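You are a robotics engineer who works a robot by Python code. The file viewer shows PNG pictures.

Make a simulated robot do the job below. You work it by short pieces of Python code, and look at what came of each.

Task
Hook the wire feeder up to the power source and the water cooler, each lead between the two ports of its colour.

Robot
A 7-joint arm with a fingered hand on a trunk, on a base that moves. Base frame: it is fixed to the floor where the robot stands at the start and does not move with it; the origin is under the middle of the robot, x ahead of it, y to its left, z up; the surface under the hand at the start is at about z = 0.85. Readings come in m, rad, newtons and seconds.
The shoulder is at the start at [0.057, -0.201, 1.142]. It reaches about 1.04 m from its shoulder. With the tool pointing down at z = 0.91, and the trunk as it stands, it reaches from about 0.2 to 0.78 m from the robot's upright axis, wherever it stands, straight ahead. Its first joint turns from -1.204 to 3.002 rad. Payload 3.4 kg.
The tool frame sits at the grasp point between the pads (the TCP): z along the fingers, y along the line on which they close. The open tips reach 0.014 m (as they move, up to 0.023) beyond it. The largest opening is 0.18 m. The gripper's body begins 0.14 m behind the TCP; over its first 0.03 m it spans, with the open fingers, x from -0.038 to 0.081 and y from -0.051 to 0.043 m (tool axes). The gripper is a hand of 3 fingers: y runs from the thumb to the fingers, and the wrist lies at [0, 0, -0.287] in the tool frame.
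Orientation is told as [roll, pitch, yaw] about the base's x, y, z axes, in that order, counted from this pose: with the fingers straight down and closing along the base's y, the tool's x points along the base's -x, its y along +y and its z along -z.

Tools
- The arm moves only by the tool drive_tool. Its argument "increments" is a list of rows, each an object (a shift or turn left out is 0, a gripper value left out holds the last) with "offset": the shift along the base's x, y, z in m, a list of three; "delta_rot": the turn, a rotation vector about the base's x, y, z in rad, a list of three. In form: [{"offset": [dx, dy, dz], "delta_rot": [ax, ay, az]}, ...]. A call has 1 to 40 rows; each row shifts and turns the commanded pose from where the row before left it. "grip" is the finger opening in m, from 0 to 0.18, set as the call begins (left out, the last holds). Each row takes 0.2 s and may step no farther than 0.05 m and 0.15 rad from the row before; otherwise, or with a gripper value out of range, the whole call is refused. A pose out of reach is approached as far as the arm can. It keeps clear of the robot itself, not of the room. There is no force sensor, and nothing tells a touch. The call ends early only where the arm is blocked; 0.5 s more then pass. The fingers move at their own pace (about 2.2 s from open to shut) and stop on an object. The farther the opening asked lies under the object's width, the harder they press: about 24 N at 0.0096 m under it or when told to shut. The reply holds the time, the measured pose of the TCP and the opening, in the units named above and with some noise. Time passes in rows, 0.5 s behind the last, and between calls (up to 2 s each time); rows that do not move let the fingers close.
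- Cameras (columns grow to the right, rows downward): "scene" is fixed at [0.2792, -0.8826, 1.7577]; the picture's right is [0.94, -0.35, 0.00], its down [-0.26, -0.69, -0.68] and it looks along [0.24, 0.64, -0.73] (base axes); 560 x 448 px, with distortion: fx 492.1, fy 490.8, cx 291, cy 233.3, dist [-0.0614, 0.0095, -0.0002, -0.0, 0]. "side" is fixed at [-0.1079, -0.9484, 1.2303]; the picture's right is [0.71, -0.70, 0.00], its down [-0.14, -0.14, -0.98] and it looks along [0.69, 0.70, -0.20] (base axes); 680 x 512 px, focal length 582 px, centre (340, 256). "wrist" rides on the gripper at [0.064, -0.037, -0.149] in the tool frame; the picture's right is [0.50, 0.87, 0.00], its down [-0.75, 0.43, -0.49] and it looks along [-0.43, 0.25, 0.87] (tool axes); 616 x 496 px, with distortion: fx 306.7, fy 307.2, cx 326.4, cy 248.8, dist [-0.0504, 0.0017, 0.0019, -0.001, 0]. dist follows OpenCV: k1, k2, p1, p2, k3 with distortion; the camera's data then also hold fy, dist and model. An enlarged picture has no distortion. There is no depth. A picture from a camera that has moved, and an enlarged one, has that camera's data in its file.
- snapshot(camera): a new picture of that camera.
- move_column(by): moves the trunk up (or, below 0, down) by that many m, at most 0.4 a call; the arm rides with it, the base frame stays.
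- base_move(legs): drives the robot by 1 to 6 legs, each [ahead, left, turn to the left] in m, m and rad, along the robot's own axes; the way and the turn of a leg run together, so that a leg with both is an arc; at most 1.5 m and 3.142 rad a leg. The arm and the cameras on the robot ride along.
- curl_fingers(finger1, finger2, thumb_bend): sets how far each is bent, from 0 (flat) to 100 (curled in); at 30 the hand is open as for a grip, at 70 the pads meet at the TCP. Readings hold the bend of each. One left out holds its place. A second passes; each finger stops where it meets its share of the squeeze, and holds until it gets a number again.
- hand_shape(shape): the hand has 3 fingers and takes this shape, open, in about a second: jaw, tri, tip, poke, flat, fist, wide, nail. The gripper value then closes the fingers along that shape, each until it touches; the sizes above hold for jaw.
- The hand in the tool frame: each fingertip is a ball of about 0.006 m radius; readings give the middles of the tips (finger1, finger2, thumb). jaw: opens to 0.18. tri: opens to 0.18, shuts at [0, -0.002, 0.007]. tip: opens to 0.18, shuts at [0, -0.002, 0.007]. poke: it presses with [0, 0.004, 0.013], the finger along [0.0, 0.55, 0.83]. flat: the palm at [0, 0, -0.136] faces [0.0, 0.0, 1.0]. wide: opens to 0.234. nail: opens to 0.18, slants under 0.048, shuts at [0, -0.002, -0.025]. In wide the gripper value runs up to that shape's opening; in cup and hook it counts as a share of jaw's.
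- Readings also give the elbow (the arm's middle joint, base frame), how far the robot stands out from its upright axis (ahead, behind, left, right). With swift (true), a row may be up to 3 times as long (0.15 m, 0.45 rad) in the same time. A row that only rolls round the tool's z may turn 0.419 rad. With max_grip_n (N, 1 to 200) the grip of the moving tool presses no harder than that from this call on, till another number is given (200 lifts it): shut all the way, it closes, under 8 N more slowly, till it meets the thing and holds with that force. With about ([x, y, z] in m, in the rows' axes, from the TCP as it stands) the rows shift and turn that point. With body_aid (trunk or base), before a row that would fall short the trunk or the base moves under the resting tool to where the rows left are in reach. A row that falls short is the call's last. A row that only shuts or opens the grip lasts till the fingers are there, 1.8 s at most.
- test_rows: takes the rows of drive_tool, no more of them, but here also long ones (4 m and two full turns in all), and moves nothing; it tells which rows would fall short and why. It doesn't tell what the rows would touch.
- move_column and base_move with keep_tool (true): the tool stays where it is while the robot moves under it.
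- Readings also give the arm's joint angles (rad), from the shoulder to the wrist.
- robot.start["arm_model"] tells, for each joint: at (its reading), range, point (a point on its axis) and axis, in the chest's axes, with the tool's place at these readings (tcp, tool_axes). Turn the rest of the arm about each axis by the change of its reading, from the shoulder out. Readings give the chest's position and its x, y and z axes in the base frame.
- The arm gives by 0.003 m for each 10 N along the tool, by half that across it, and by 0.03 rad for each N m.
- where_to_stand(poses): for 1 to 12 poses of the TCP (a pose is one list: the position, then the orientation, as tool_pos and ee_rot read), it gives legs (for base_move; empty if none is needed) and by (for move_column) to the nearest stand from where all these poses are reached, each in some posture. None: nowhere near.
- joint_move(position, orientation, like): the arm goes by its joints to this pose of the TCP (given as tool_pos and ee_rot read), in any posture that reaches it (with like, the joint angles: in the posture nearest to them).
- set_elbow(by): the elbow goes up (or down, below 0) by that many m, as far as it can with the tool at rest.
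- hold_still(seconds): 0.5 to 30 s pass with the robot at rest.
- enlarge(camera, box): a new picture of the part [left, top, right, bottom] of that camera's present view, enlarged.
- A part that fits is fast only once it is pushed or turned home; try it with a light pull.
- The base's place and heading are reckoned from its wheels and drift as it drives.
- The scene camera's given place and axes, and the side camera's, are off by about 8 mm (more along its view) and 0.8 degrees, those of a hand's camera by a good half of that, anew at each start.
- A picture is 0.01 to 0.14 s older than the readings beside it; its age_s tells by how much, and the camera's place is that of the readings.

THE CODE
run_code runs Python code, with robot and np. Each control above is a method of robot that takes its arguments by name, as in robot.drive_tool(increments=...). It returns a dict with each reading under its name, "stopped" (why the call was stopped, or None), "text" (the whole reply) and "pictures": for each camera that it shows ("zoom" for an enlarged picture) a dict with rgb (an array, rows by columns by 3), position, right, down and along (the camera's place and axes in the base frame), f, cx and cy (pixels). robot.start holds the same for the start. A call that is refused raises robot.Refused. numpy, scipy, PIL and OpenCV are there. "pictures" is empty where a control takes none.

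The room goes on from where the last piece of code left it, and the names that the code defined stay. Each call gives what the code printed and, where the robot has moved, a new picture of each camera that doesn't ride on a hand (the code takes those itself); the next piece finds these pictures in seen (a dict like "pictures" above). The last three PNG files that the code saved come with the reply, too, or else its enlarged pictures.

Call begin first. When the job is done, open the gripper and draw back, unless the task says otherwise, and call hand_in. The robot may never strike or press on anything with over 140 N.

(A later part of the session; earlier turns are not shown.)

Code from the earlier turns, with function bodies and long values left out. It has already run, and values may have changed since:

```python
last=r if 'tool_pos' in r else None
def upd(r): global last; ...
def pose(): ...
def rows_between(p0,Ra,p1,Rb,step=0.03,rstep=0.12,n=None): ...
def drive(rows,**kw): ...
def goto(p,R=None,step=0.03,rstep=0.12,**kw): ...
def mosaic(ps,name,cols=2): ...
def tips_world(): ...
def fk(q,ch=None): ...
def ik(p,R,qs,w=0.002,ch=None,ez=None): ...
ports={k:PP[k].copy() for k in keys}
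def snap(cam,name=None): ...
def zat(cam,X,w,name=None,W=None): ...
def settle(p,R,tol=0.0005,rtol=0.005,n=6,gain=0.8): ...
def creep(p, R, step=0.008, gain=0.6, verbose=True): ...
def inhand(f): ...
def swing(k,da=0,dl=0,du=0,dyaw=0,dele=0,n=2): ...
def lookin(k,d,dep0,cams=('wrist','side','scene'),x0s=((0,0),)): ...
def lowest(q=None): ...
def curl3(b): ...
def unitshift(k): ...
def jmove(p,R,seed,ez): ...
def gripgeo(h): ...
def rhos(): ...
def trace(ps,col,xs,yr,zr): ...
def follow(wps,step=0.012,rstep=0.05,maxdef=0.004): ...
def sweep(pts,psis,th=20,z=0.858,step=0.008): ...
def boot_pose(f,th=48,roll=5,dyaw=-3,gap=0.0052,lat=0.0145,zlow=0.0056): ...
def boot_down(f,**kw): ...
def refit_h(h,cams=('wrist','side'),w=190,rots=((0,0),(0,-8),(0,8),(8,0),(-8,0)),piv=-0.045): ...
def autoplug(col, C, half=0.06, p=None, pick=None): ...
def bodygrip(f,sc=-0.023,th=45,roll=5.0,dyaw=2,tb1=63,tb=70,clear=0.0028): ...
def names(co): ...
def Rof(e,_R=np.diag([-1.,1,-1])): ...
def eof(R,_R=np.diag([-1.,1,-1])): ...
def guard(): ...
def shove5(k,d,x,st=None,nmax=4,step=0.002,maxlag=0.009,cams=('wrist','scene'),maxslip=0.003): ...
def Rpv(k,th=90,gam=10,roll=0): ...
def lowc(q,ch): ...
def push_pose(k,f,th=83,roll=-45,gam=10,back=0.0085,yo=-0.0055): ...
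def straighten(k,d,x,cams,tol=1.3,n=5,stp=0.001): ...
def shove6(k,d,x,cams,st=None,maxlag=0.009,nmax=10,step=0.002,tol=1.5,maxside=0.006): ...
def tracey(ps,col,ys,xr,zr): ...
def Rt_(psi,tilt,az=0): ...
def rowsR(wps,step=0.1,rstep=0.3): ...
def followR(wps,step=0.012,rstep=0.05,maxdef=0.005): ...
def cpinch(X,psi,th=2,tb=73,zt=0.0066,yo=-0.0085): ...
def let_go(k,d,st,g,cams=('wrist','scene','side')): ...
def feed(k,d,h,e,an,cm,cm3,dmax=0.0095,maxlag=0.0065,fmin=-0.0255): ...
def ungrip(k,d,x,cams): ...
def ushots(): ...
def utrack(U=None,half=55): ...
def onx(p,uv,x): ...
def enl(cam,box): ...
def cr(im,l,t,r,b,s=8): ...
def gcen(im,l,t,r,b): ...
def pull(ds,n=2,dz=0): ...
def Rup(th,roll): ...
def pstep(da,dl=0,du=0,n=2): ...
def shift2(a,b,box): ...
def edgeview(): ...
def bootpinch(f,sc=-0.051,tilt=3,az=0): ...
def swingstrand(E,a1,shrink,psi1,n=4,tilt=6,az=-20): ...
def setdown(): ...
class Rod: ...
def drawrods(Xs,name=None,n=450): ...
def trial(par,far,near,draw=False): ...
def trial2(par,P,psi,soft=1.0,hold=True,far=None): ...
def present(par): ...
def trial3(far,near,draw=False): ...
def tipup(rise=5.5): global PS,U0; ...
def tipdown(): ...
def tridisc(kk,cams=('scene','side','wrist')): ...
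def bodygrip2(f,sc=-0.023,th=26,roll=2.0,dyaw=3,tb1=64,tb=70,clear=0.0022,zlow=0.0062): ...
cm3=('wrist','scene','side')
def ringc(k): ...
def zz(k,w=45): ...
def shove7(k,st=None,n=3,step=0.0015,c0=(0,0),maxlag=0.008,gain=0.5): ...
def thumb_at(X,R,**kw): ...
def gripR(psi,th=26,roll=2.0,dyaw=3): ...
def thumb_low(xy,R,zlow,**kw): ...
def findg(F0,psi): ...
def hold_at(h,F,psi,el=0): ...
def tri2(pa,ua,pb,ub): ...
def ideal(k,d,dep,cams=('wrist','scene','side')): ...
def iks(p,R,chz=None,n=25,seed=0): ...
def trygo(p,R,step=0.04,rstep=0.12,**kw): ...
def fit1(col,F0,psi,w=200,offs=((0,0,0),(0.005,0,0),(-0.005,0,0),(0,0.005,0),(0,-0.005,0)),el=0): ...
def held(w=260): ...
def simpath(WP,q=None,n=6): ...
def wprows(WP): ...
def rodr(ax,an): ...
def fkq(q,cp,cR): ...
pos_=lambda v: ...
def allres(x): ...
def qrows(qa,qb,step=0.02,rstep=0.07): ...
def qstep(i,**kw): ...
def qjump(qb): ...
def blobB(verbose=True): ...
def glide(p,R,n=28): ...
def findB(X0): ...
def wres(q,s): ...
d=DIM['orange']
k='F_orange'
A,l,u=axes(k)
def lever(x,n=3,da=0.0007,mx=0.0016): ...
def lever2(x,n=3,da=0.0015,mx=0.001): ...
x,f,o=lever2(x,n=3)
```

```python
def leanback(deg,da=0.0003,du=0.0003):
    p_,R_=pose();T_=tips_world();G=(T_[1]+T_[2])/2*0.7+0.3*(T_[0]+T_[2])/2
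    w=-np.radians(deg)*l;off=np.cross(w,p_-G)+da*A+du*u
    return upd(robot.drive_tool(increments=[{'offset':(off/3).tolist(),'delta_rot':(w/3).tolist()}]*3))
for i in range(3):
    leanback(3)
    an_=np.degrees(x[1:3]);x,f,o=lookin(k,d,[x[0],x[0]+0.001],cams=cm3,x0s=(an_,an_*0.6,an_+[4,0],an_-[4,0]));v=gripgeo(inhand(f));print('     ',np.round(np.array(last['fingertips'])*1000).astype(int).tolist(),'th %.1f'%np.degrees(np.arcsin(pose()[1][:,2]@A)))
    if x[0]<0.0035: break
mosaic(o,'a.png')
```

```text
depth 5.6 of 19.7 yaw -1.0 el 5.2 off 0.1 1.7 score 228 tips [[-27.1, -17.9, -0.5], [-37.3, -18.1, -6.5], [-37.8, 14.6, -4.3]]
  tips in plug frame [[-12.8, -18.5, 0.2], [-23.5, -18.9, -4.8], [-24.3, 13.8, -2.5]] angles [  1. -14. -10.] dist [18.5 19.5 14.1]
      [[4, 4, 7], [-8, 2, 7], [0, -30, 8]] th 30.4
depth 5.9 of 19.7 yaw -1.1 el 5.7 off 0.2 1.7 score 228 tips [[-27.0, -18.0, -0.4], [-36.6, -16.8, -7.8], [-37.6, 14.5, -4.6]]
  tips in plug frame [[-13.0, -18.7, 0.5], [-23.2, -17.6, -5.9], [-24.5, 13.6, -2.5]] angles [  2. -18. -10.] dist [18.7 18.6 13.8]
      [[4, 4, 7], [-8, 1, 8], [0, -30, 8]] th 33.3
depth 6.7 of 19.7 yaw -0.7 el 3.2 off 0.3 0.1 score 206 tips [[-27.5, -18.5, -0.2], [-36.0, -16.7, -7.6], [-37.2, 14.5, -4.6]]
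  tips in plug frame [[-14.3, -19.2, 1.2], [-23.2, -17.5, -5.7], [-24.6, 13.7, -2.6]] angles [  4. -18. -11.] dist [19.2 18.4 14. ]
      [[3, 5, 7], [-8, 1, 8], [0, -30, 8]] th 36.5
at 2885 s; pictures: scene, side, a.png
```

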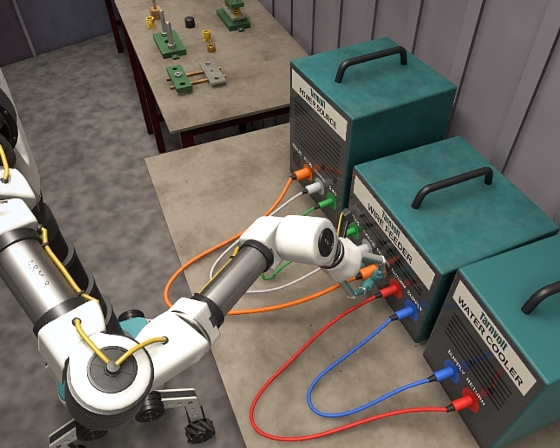

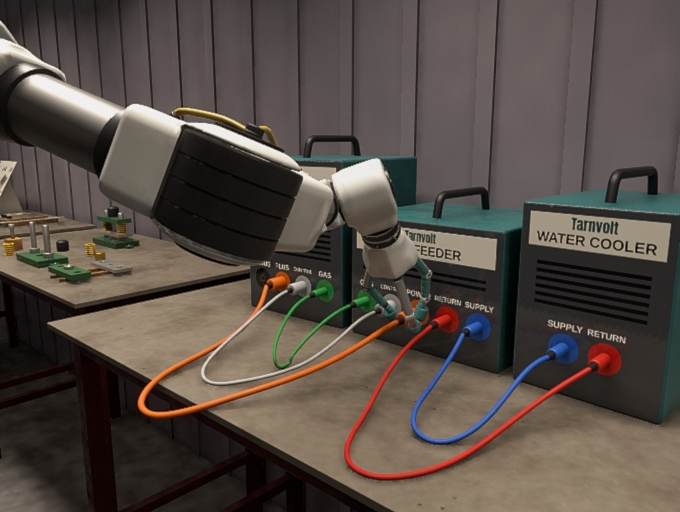

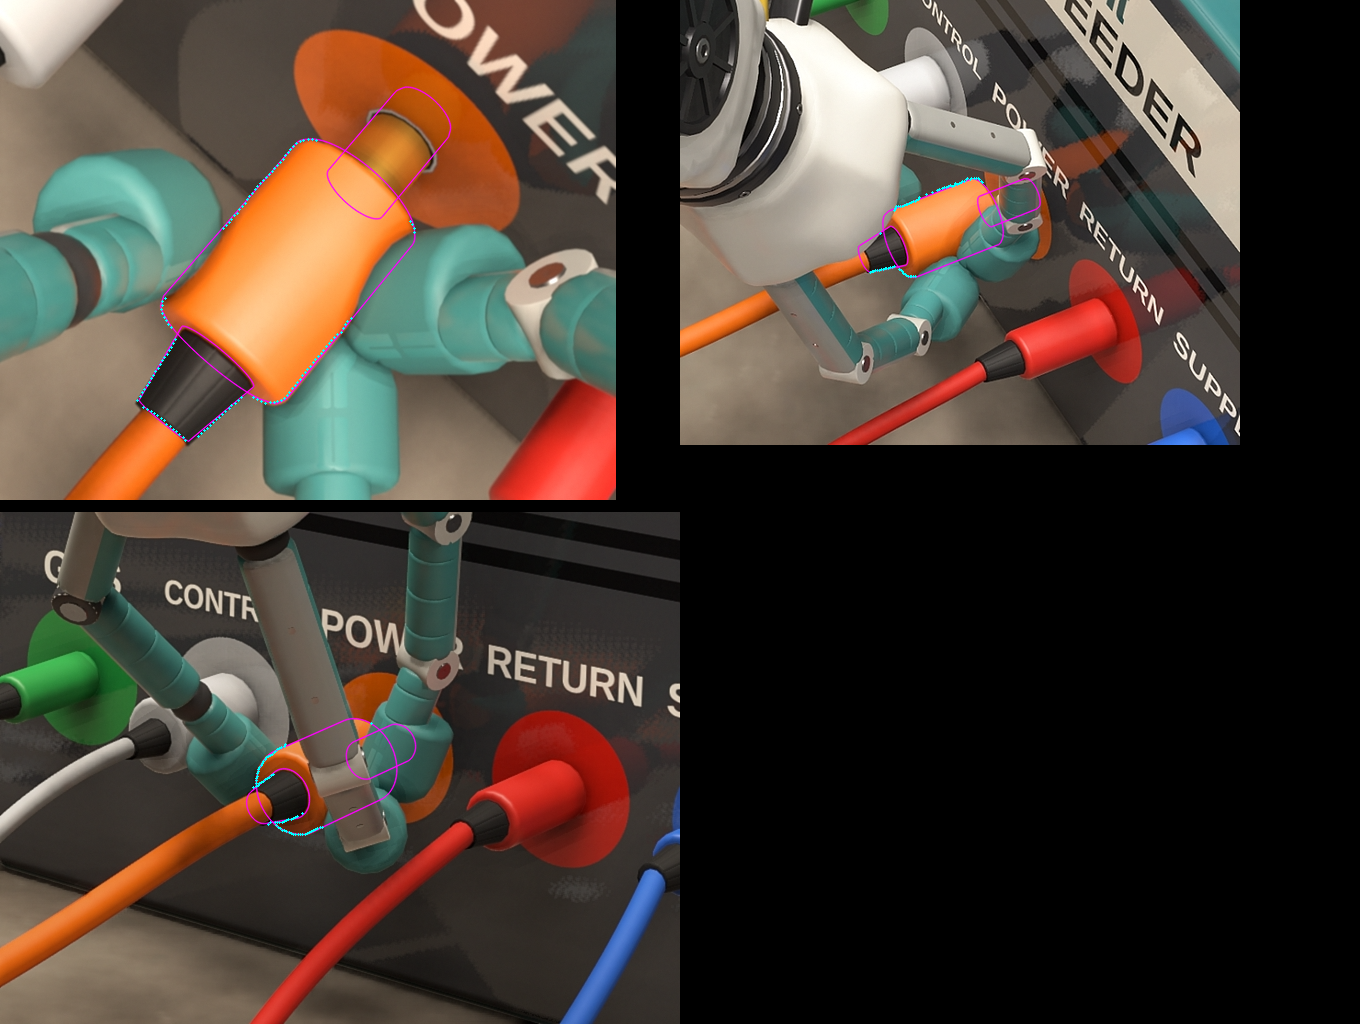

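```python
def lever3(x,n=3,da=0.0014,mx=0.001,fmin=-0.020):
    o=None
    for i in range(n):
        arm=d['Lp']-x[0]+0.024
        du=np.clip(0.45*(x[2]-0.015)*arm,-mx,mx)
        swing(k,da=da,dl=np.clip(0.4*x[1]*arm,-0.0008,0.0008),du=du,n=2)
        an_=np.degrees(x[1:3])
        x,f,o=lookin(k,d,[x[0],x[0]+0.0015],cams=cm3,x0s=(an_,an_*0.6,an_+[3,0],an_-[3,0]));v=gripgeo(inhand(f));print('     ',np.round(np.array(last['fingertips'])*1000).astype(int).tolist())
        if ((tips_world()-ports[k])@A).max()>fmin or v[0,0]>-9: break
    return x,f,o
x,f,o=lever3(x,n=5,fmin=-0.0215)
mosaic(o+[zz(k,70)],'a.png');print(unitshift(k))
```

```text
depth 6.7 of 19.7 yaw -0.3 el 3.2 off 0.3 0.1 score 196 tips [[-27.3, -17.9, -0.0], [-36.0, -17.0, -7.7], [-37.1, 14.2, -4.7]]
  tips in plug frame [[-14.2, -18.4, 1.4], [-23.3, -17.5, -5.8], [-24.4, 13.7, -2.8]] angles [  4. -18. -11.] dist [18.5 18.5 14. ]
      [[4, 4, 7], [-8, 1, 8], [0, -30, 8]]
depth 7.0 of 19.7 yaw -0.6 el 3.4 off 0.4 0.2 score 209 tips [[-27.5, -15.8, 0.9], [-35.9, -16.5, -7.3], [-36.6, 15.2, -4.4]]
  tips in plug frame [[-14.5, -16.5, 2.3], [-23.4, -17.3, -5.3], [-24.2, 14.4, -2.4]] angles [  8. -17. -10.] dist [16.7 18.1 14.6]
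      [[4, 3, 6], [-8, 1, 8], [0, -30, 8]]
depth 10.5 of 19.7 yaw -0.7 el 1.9 off 0.4 0.4 score 179 tips [[-24.0, -16.3, 0.9], [-32.4, -17.0, -7.2], [-33.1, 14.7, -4.2]]
  tips in plug frame [[-14.6, -17.0, 1.3], [-23.3, -17.7, -6.5], [-24.3, 13.9, -3.5]] angles [  4. -20. -14.] dist [17.  18.9 14.3]
      [[4, 3, 6], [-8, 1, 8], [0, -30, 8]]
depth 10.9 of 19.7 yaw -0.6 el 2.5 off 0.3 1.5 score 167 tips [[-23.4, -16.0, 2.6], [-31.8, -16.7, -5.5], [-32.5, 15.0, -2.5]]
  tips in plug frame [[-14.3, -16.6, 2.2], [-23.1, -17.3, -5.5], [-24.0, 14.3, -2.5]] angles [  8. -18. -10.] dist [16.7 18.2 14.5]
      [[4, 3, 6], [-8, 1, 8], [0, -30, 8]]
depth 11.9 of 19.7 yaw -0.6 el 1.8 off 0.4 1.5 score 169 tips [[-23.6, -16.1, 1.7], [-32.0, -16.8, -6.4], [-32.7, 14.9, -3.4]]
  tips in plug frame [[-15.6, -16.7, 1.0], [-24.2, -17.5, -6.9], [-25.2, 14.1, -3.9]] angles [  3. -21. -15.] dist [16.8 18.8 14.7]
      [[4, 3, 6], [-8, 1, 8], [0, -30, 8]]
[ 0.  -0.1  0.2]
at 2888 s; pictures: scene, side, a.png
```

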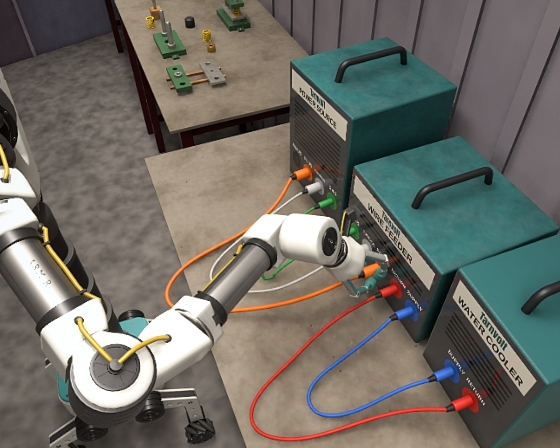

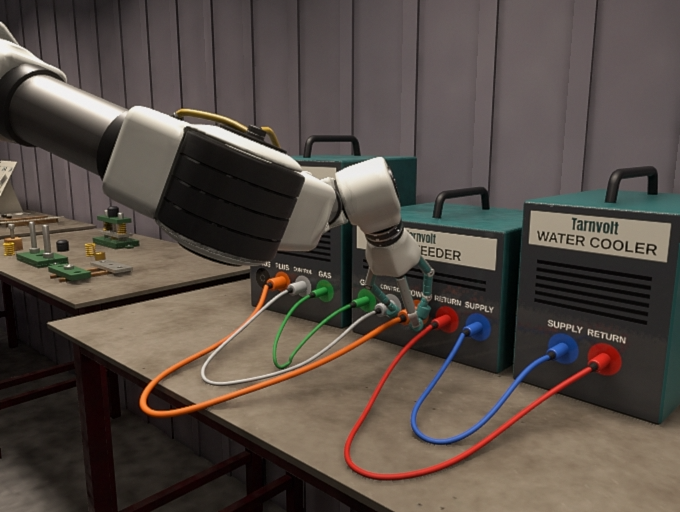

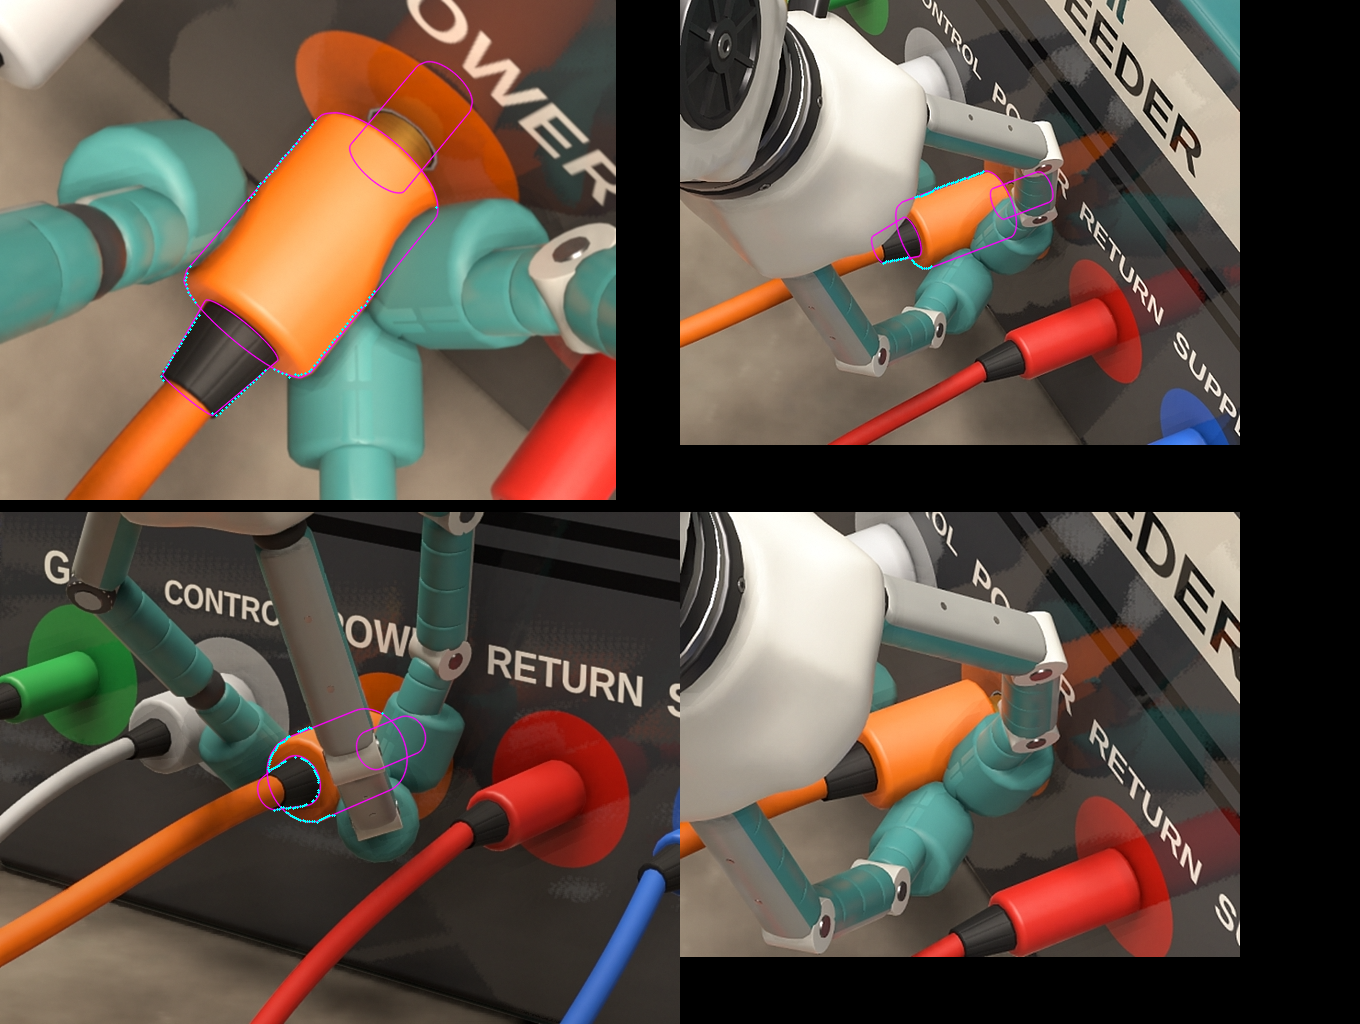

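```python
x,f,o=lever3(x,n=3,fmin=-0.0205,mx=0.0003)
mosaic(o+[zz(k,70)],'a.png');print(unitshift(k))
```

```text
depth 13.1 of 19.7 yaw -0.7 el -0.1 off 0.5 0.3 score 172 tips [[-22.9, -17.1, 3.9], [-31.3, -17.8, -4.2], [-32.1, 13.8, -1.2]]
  tips in plug frame [[-16.1, -17.9, 3.6], [-24.5, -18.7, -4.5], [-25.6, 13.0, -1.6]] angles [ 11. -14.  -7.] dist [18.2 19.2 13.1]
      [[4, 3, 6], [-8, 1, 8], [0, -30, 8]]
depth 13.1 of 19.7 yaw -0.5 el 1.2 off 0.4 1.3 score 162 tips [[-21.7, -17.3, 1.0], [-29.0, -16.7, -5.9], [-29.8, 15.0, -2.9]]
  tips in plug frame [[-15.0, -17.9, 0.1], [-22.4, -17.4, -6.6], [-23.5, 14.3, -3.6]] angles [  0. -21. -14.] dist [17.9 18.6 14.7]
      [[2, 4, 6], [-8, 1, 8], [0, -30, 8]]
depth 13.9 of 19.7 yaw -0.6 el 2.4 off 0.4 1.3 score 177 tips [[-21.4, -18.2, 1.3], [-29.1, -15.9, -4.9], [-29.5, 15.3, -2.9]]
  tips in plug frame [[-15.3, -18.9, 0.9], [-23.3, -16.6, -4.9], [-24.0, 14.6, -2.9]] angles [  3. -16. -11.] dist [18.9 17.4 14.9]
      [[2, 4, 6], [-8, -1, 7], [0, -31, 9]]
[ 0.  -0.1  0.2]
at 2890 s; pictures: scene, side, a.png
```

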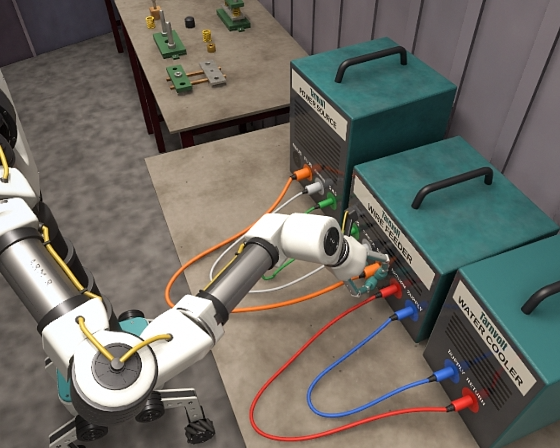

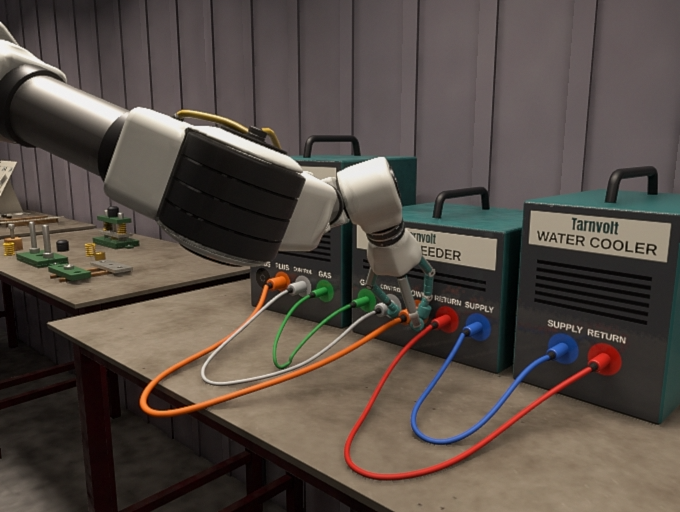

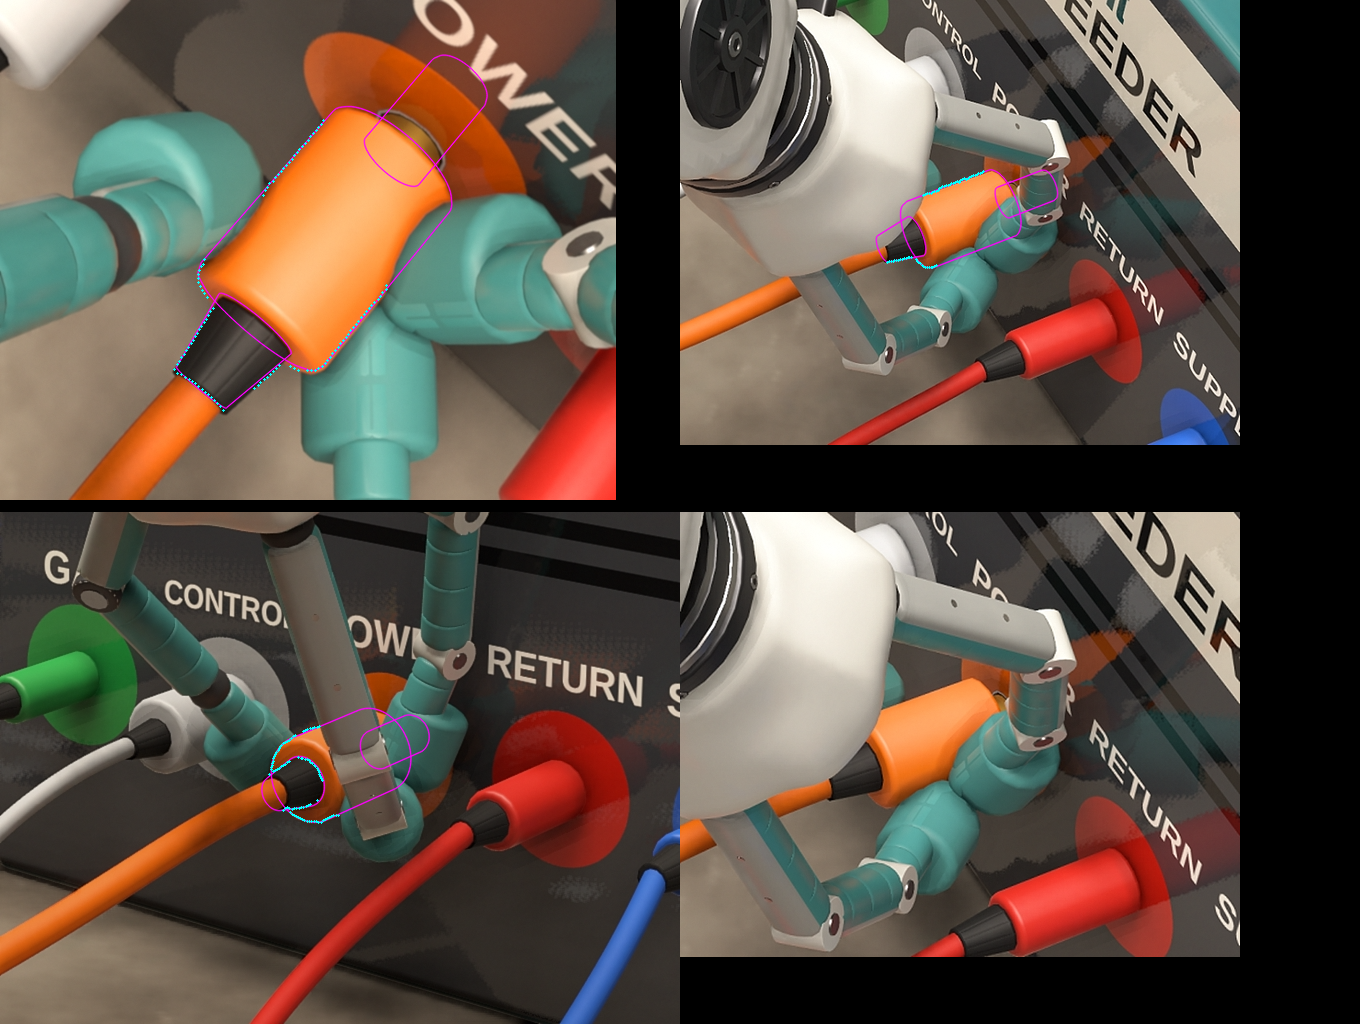

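```python
swing(k,da=-0.0012,n=1)
upd(robot.curl_fingers(thumb_bend=57));swing(k,da=-0.001,dl=-0.003,n=2)
upd(robot.curl_fingers(thumb_bend=54));swing(k,da=-0.001,dl=-0.0018,n=1)
i0=zat('wrist',ports[k]-0.03*A,260)
drive([{'offset':(-0.002*A+0.008*u).tolist()}]*3+[{'offset':(-0.005*A+0.011*u).tolist()}]*5)
x,f,o=lookin(k,d,[x[0]-0.001,x[0],x[0]+0.001],cams=cm3,x0s=((0,0),(0,4),(3,4),(-3,4)));print(unitshift(k))
mosaic(o+[i0],'a.png')
```

```text
depth 13.5 of 19.7 yaw -2.4 el 1.7 off -0.1 0.2 score 234 tips [[-47.5, -20.8, 83.0], [-56.2, -22.8, 75.1], [-62.2, 22.2, 77.1]]
[ 0.  -0.1  0.1]
at 2897 s; pictures: scene, side, a.png
```

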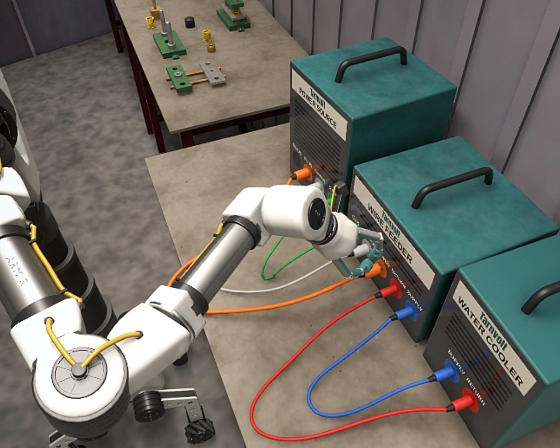

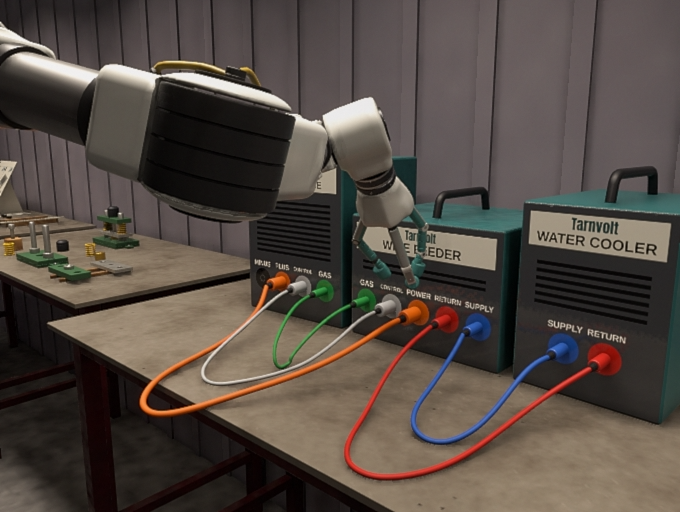

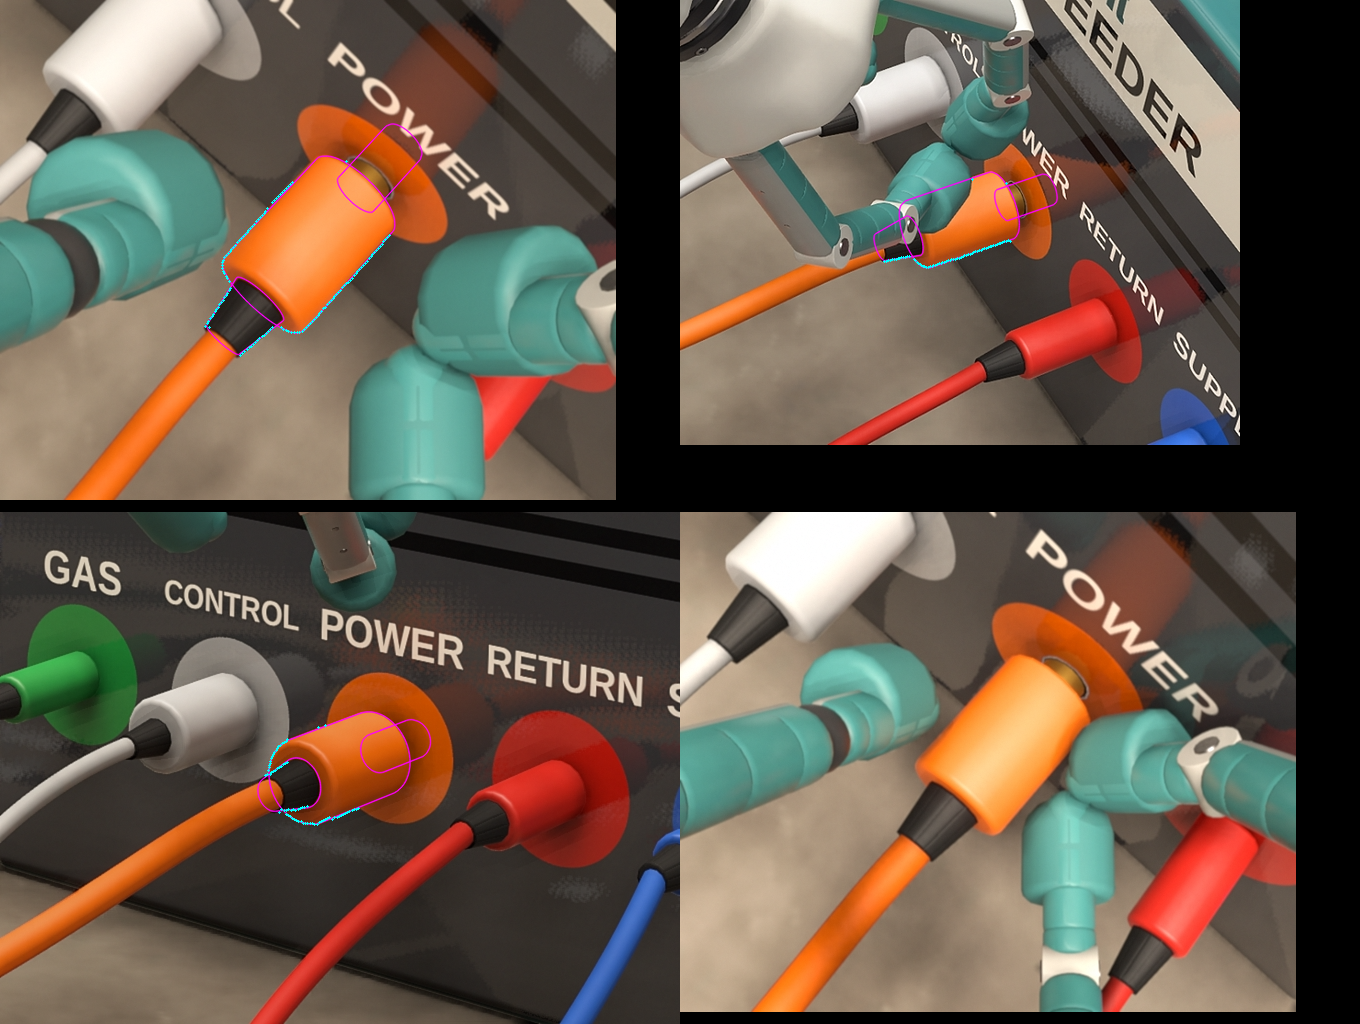

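```python
pv,Rv,g=push_pose(k,f,th=84,roll=-68,gam=10,yo=-0.007,back=0.0105);pv=pv+0.0012*u
q_,e_,_=ik(pv,Rv,np.array([0.8,1.1,-1.4,2.0,2.4,0.8,-0.5]));print(q_.round(2),e_,lowest(q_))
ph=np.array([0.575,ports[k][1]+0.01,1.02])
qh,e_,_=ik(ph,Rv,q_);print(qh.round(2),e_,lowest(qh))
goto([0.555,ports[k][1]-0.01,1.05],step=0.03);curl3(61)
jmove(ph,Rv,qh,fk(qh)[2][3][2])
pa_=pv+0.055*u+0.013*l-0.004*A
pc,Rc=pose();t_=robot.test_rows(increments=rows_between(pc,Rc,pa_,Rv,0.02,0.1)+[{'offset':(-0.01*u).tolist()}]*5+[{'offset':(0.01*A-0.006*l).tolist()}]*2);print(t_['text'])
if 'every row' in t_['text']: goto(pa_,Rv,step=0.02);print(last['joint angles'],lowest())
mosaic([snap('wrist'),zat('side',ports[k]-0.08*A,200),zat('scene',ports[k]-0.08*A,150)],'a.png')
```

```text
[ 0.84  1.21 -1.47  2.02  2.55  0.86 -0.82] 1.3566811021427672e-05 {'elbow': 0.258, 'wrist': 0.07, 'fore': 0.145}
[ 0.91  1.4  -1.43  2.33  2.72  0.93 -0.97] 1.209755611955487e-05 {'elbow': 0.31, 'wrist': 0.157, 'fore': 0.235}
at [ 0.5561 -0.3402  1.0496] err [ 0.0011  0.0022 -0.0004] rot err 0.005 open 0.0306
jmove to [ 0.91  1.4  -1.43  2.34  2.72  0.94 -0.97] ik 0.0000 clear table 0.119 faces 0.099
[0.5738, -0.3224, 1.02] [0.833, 1.41, -1.363, 2.344, 2.709, 0.935, -0.969] [0.0947, -0.5757, 1.2585]
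every row is in reach
fingertips at the last pose, as now bent (base frame): [[0.661, -0.317, 0.957], [0.659, -0.36, 0.94], [0.653, -0.324, 0.912]]
at [ 0.6289 -0.325   0.989 ] err [ 0.0003 -0.0016  0.0009] rot err 0.009 open 0.032
[0.843, 1.279, -1.353, 2.155, 2.71, 0.874, -0.981] {'elbow': 0.277, 'wrist': 0.125, 'fore': 0.204}
at 2905 s; pictures: scene, side, a.png
```

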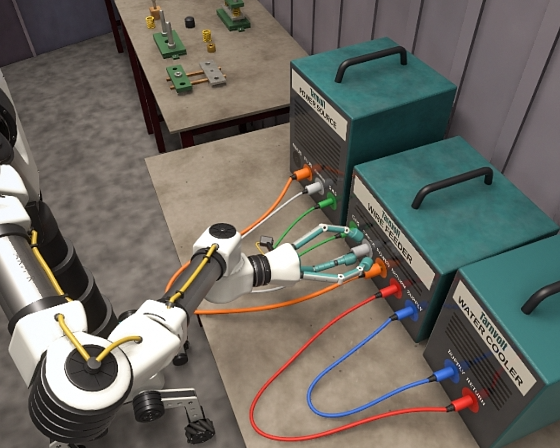

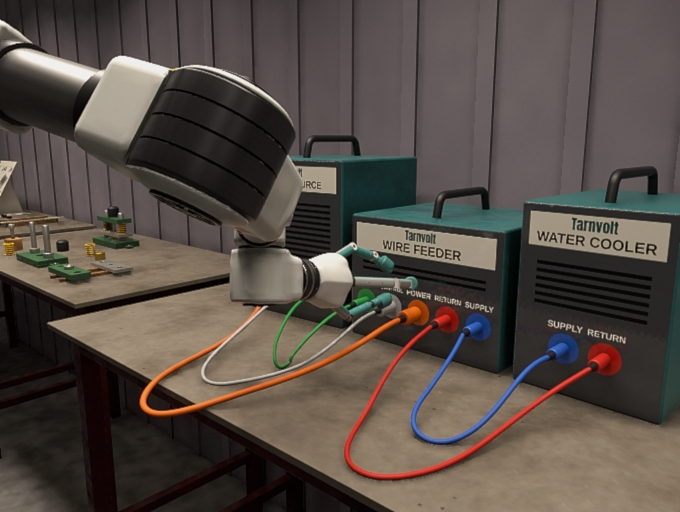

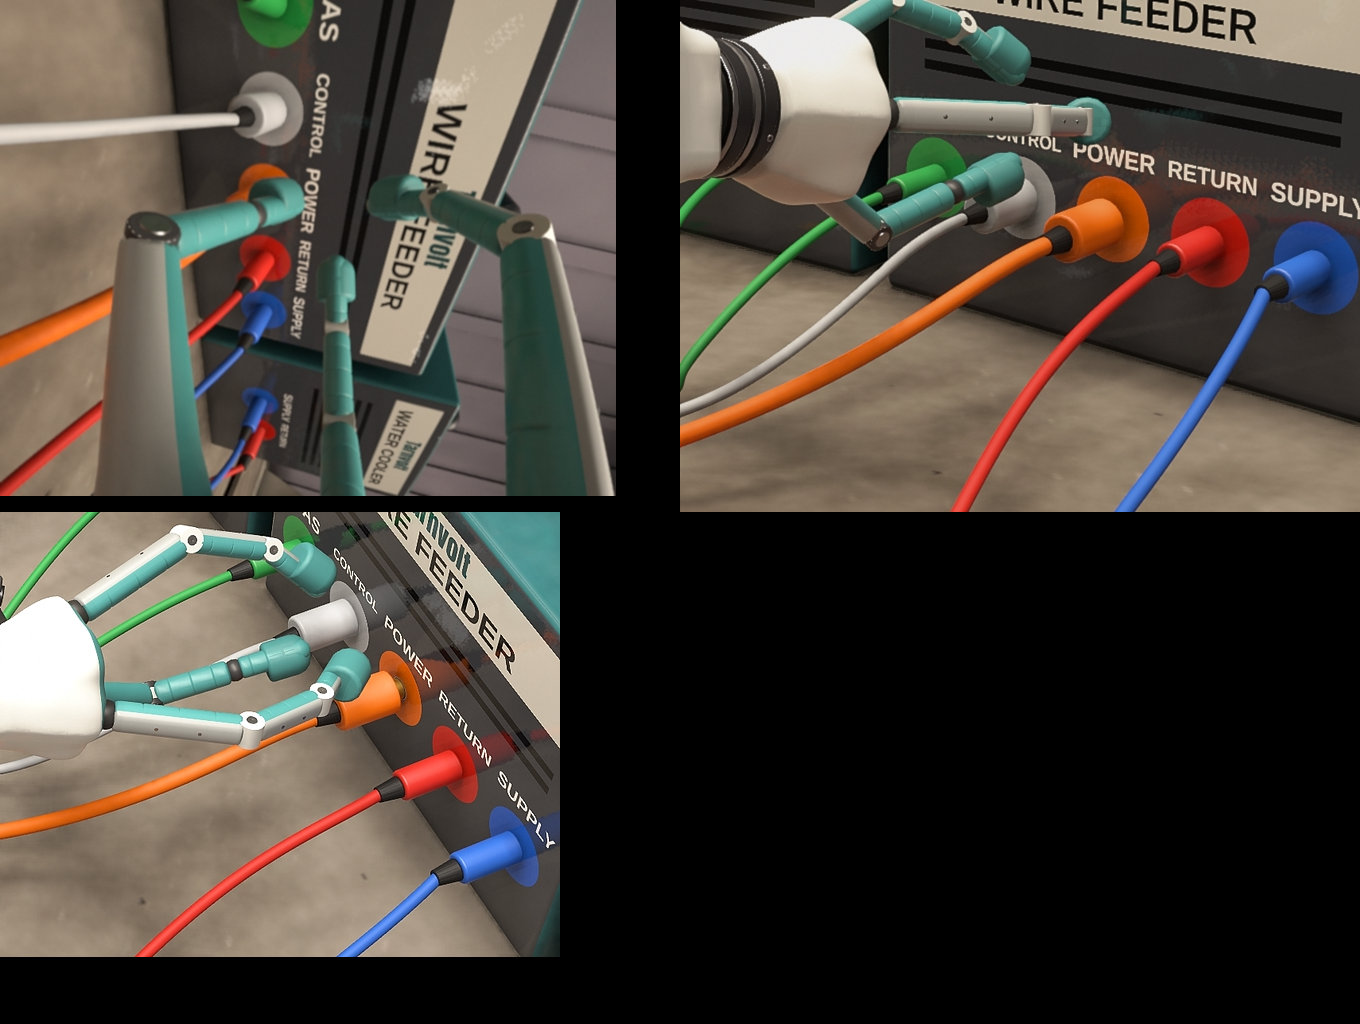

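```python
ps_=zat('side',ports[k]-0.11*A-0.02*u,200);pc_=zat('scene',ports[k]-0.11*A-0.02*u,150);pw_=snap('wrist')
tr=trace([ps_,pc_],'orange',[0.62,0.59,0.56,0.53,0.50,0.47],(-0.37,-0.29),(0.855,0.935))
for nm,v in (('tip',[0,-0.027,0.0075]),('dk',[0,-0.046,-0.018]),('knuckle',[0,-0.07,-0.06]),('base',[0,-0.035,-0.135])):
    print(nm,(pv+0.013*l+Rv@v).round(3),(pv+Rv@v).round(3))
```

```text
[ 0.62  -0.338  0.926] 13.7
[ 0.59  -0.342  0.924] 12.7
[ 0.56  -0.337  0.914] 17.9
[ 0.53  -0.336  0.907] 17.3
[ 0.5   -0.331  0.898] 17.5
[ 0.47  -0.325  0.891] 17.8
tip [ 0.635 -0.313  0.907] [ 0.635 -0.326  0.907]
dk [ 0.606 -0.306  0.895] [ 0.607 -0.319  0.895]
knuckle [ 0.56  -0.298  0.882] [ 0.561 -0.311  0.882]
base [ 0.494 -0.314  0.928] [ 0.494 -0.326  0.928]
at 2905 s; pictures: 7409_zoom.png, 7410_zoom.png
```

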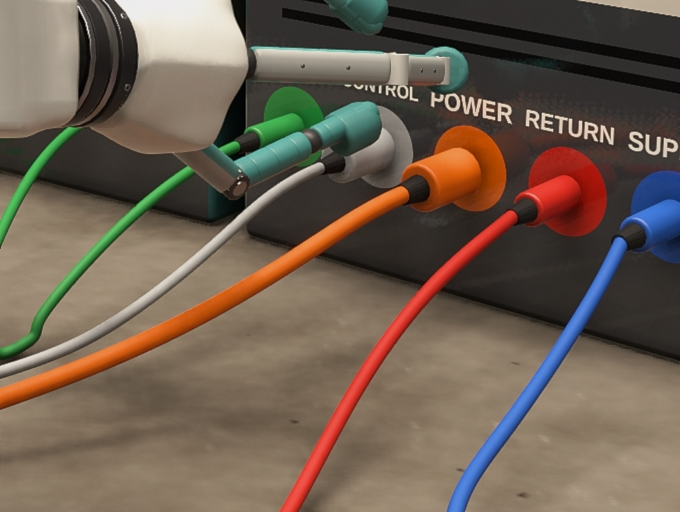

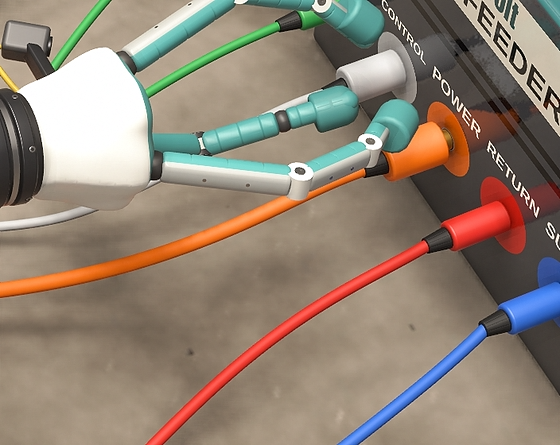

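```python
ok=creep(pv+0.012*l-0.004*A+0.005*u,Rv,step=0.008,verbose=False)
i0=zat('scene',ports[k]-0.07*A,120)
creep(pv-0.0005*l,Rv,step=0.004,verbose=False)
settle(pv-0.0005*l,Rv,tol=0.0008,n=2,gain=0.6)
x,f,o0=lookin(k,d,[0.0135],cams=cm3,x0s=((-2,2),(0,0)));gripgeo(inhand(f));print(last['joint angles'],lowest())
mosaic([i0]+o0,'a.png')
```

```text
settled 1 err mm [0.3 0.4 0.3] rot [ 0.005 -0.005 -0.002]
depth 12.5 of 19.7 yaw -2.2 el 2.1 off 0.1 0.6 score 175 tips [[-47.2, 15.3, 25.7], [-52.9, -28.2, 9.2], [-55.5, 9.0, -18.6]]
  tips in plug frame [[-39.6, 13.4, 26.8], [-44.3, -30.3, 10.5], [-49.3, 6.8, -17.2]] angles [ 63.  19. -68.] dist [30.  32.1 18.5]
[0.815, 1.229, -1.429, 2.047, 2.56, 0.853, -0.853] {'elbow': 0.258, 'wrist': 0.074, 'fore': 0.15}
at 2915 s; pictures: scene, side, a.png
```

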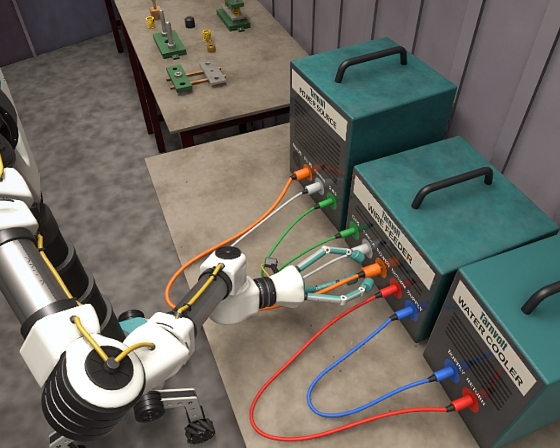

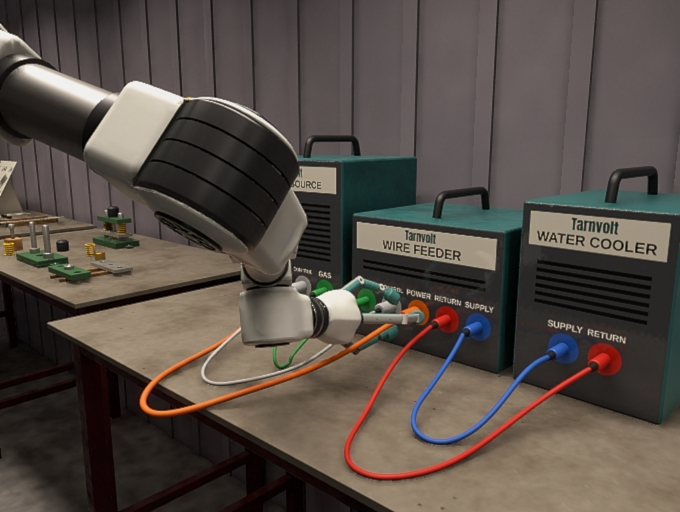

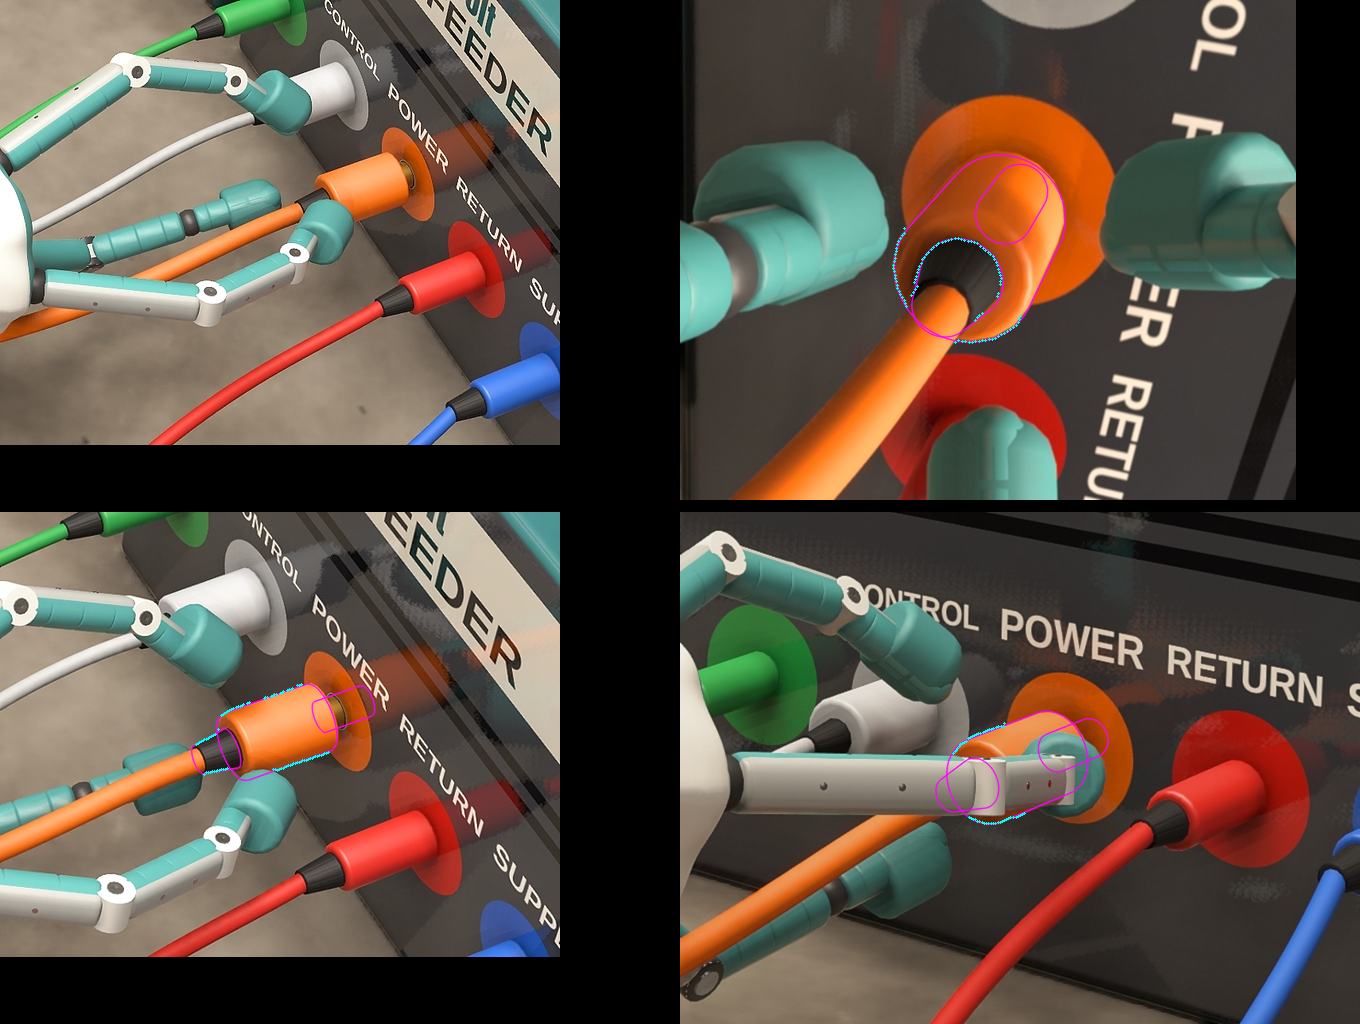

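```python
swing(k,da=-0.001,du=0.0004,n=1)
upd(robot.curl_fingers(finger1=66,finger2=66))
upd(robot.curl_fingers(finger1=70,finger2=70))
upd(robot.curl_fingers(thumb_bend=65));print(ringc(k),last['fingertips'],last['bend'])
upd(robot.curl_fingers(thumb_bend=70))
print(ringc(k),last['fingertips'],last['bend']);i0=zz(k,60)
st,ims=shove7(k,n=5,step=0.0016,c0=(0.0003,0.0008),maxlag=0.007,gain=0.4)
mosaic([i0,zz(k,60)]+ideal(k,d,0.015,cams=('wrist','scene')),'a.png')
```

```text
(array([0.0029, 0.0009]), np.float64(0.011263927067108177), array([-0.0526, -0.0526, -0.0572])) [[0.0061, 0.0041, 0.0066], [-0.0052, 0.004, 0.0077], [-0.0003, -0.0174, 0.0063]] [70.0, 70.0, 65.0]
(array([ 0.0034, -0.    ]), np.float64(0.011222864230033876), array([-0.0529, -0.0524, -0.054 ])) [[0.0061, 0.0041, 0.0066], [-0.0063, 0.0033, 0.0085], [-0.0008, -0.0166, 0.0099]] [70.0, 70.0, 68.0]
cmd 1.6 armlag 1.5 side [-1.2  0.3] ring c [4.  1.8] r 11.2 a [-52.8 -52.6 -53.6] [70.0, 70.0, 68.0]
cmd 3.2 armlag 1.2 side [-2.3  0. ] ring c [-1.4  1. ] r 11.4 a [-50.9 -49.9 -51.7] [70.0, 69.0, 69.0]
cmd 4.8 armlag 1.9 side [-1.6 -0.1] ring c [ 2.  -0.2] r 10.9 a [-50.2 -50.8 -50.8] [70.0, 69.0, 68.0]
cmd 6.4 armlag 3.3 side [-2.3  0.4] ring c [-0.7  1.9] r 11.1 a [-50.  -48.8 -50.9] [70.0, 70.0, 68.0]
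cmd 8.0 armlag 4.7 side [-1.9 -0.1] ring c [-0.5  1.6] r 11.1 a [-49.8 -48.6 -50.6] [70.0, 70.0, 68.0]
at 2924 s; pictures: scene, side, a.png
```

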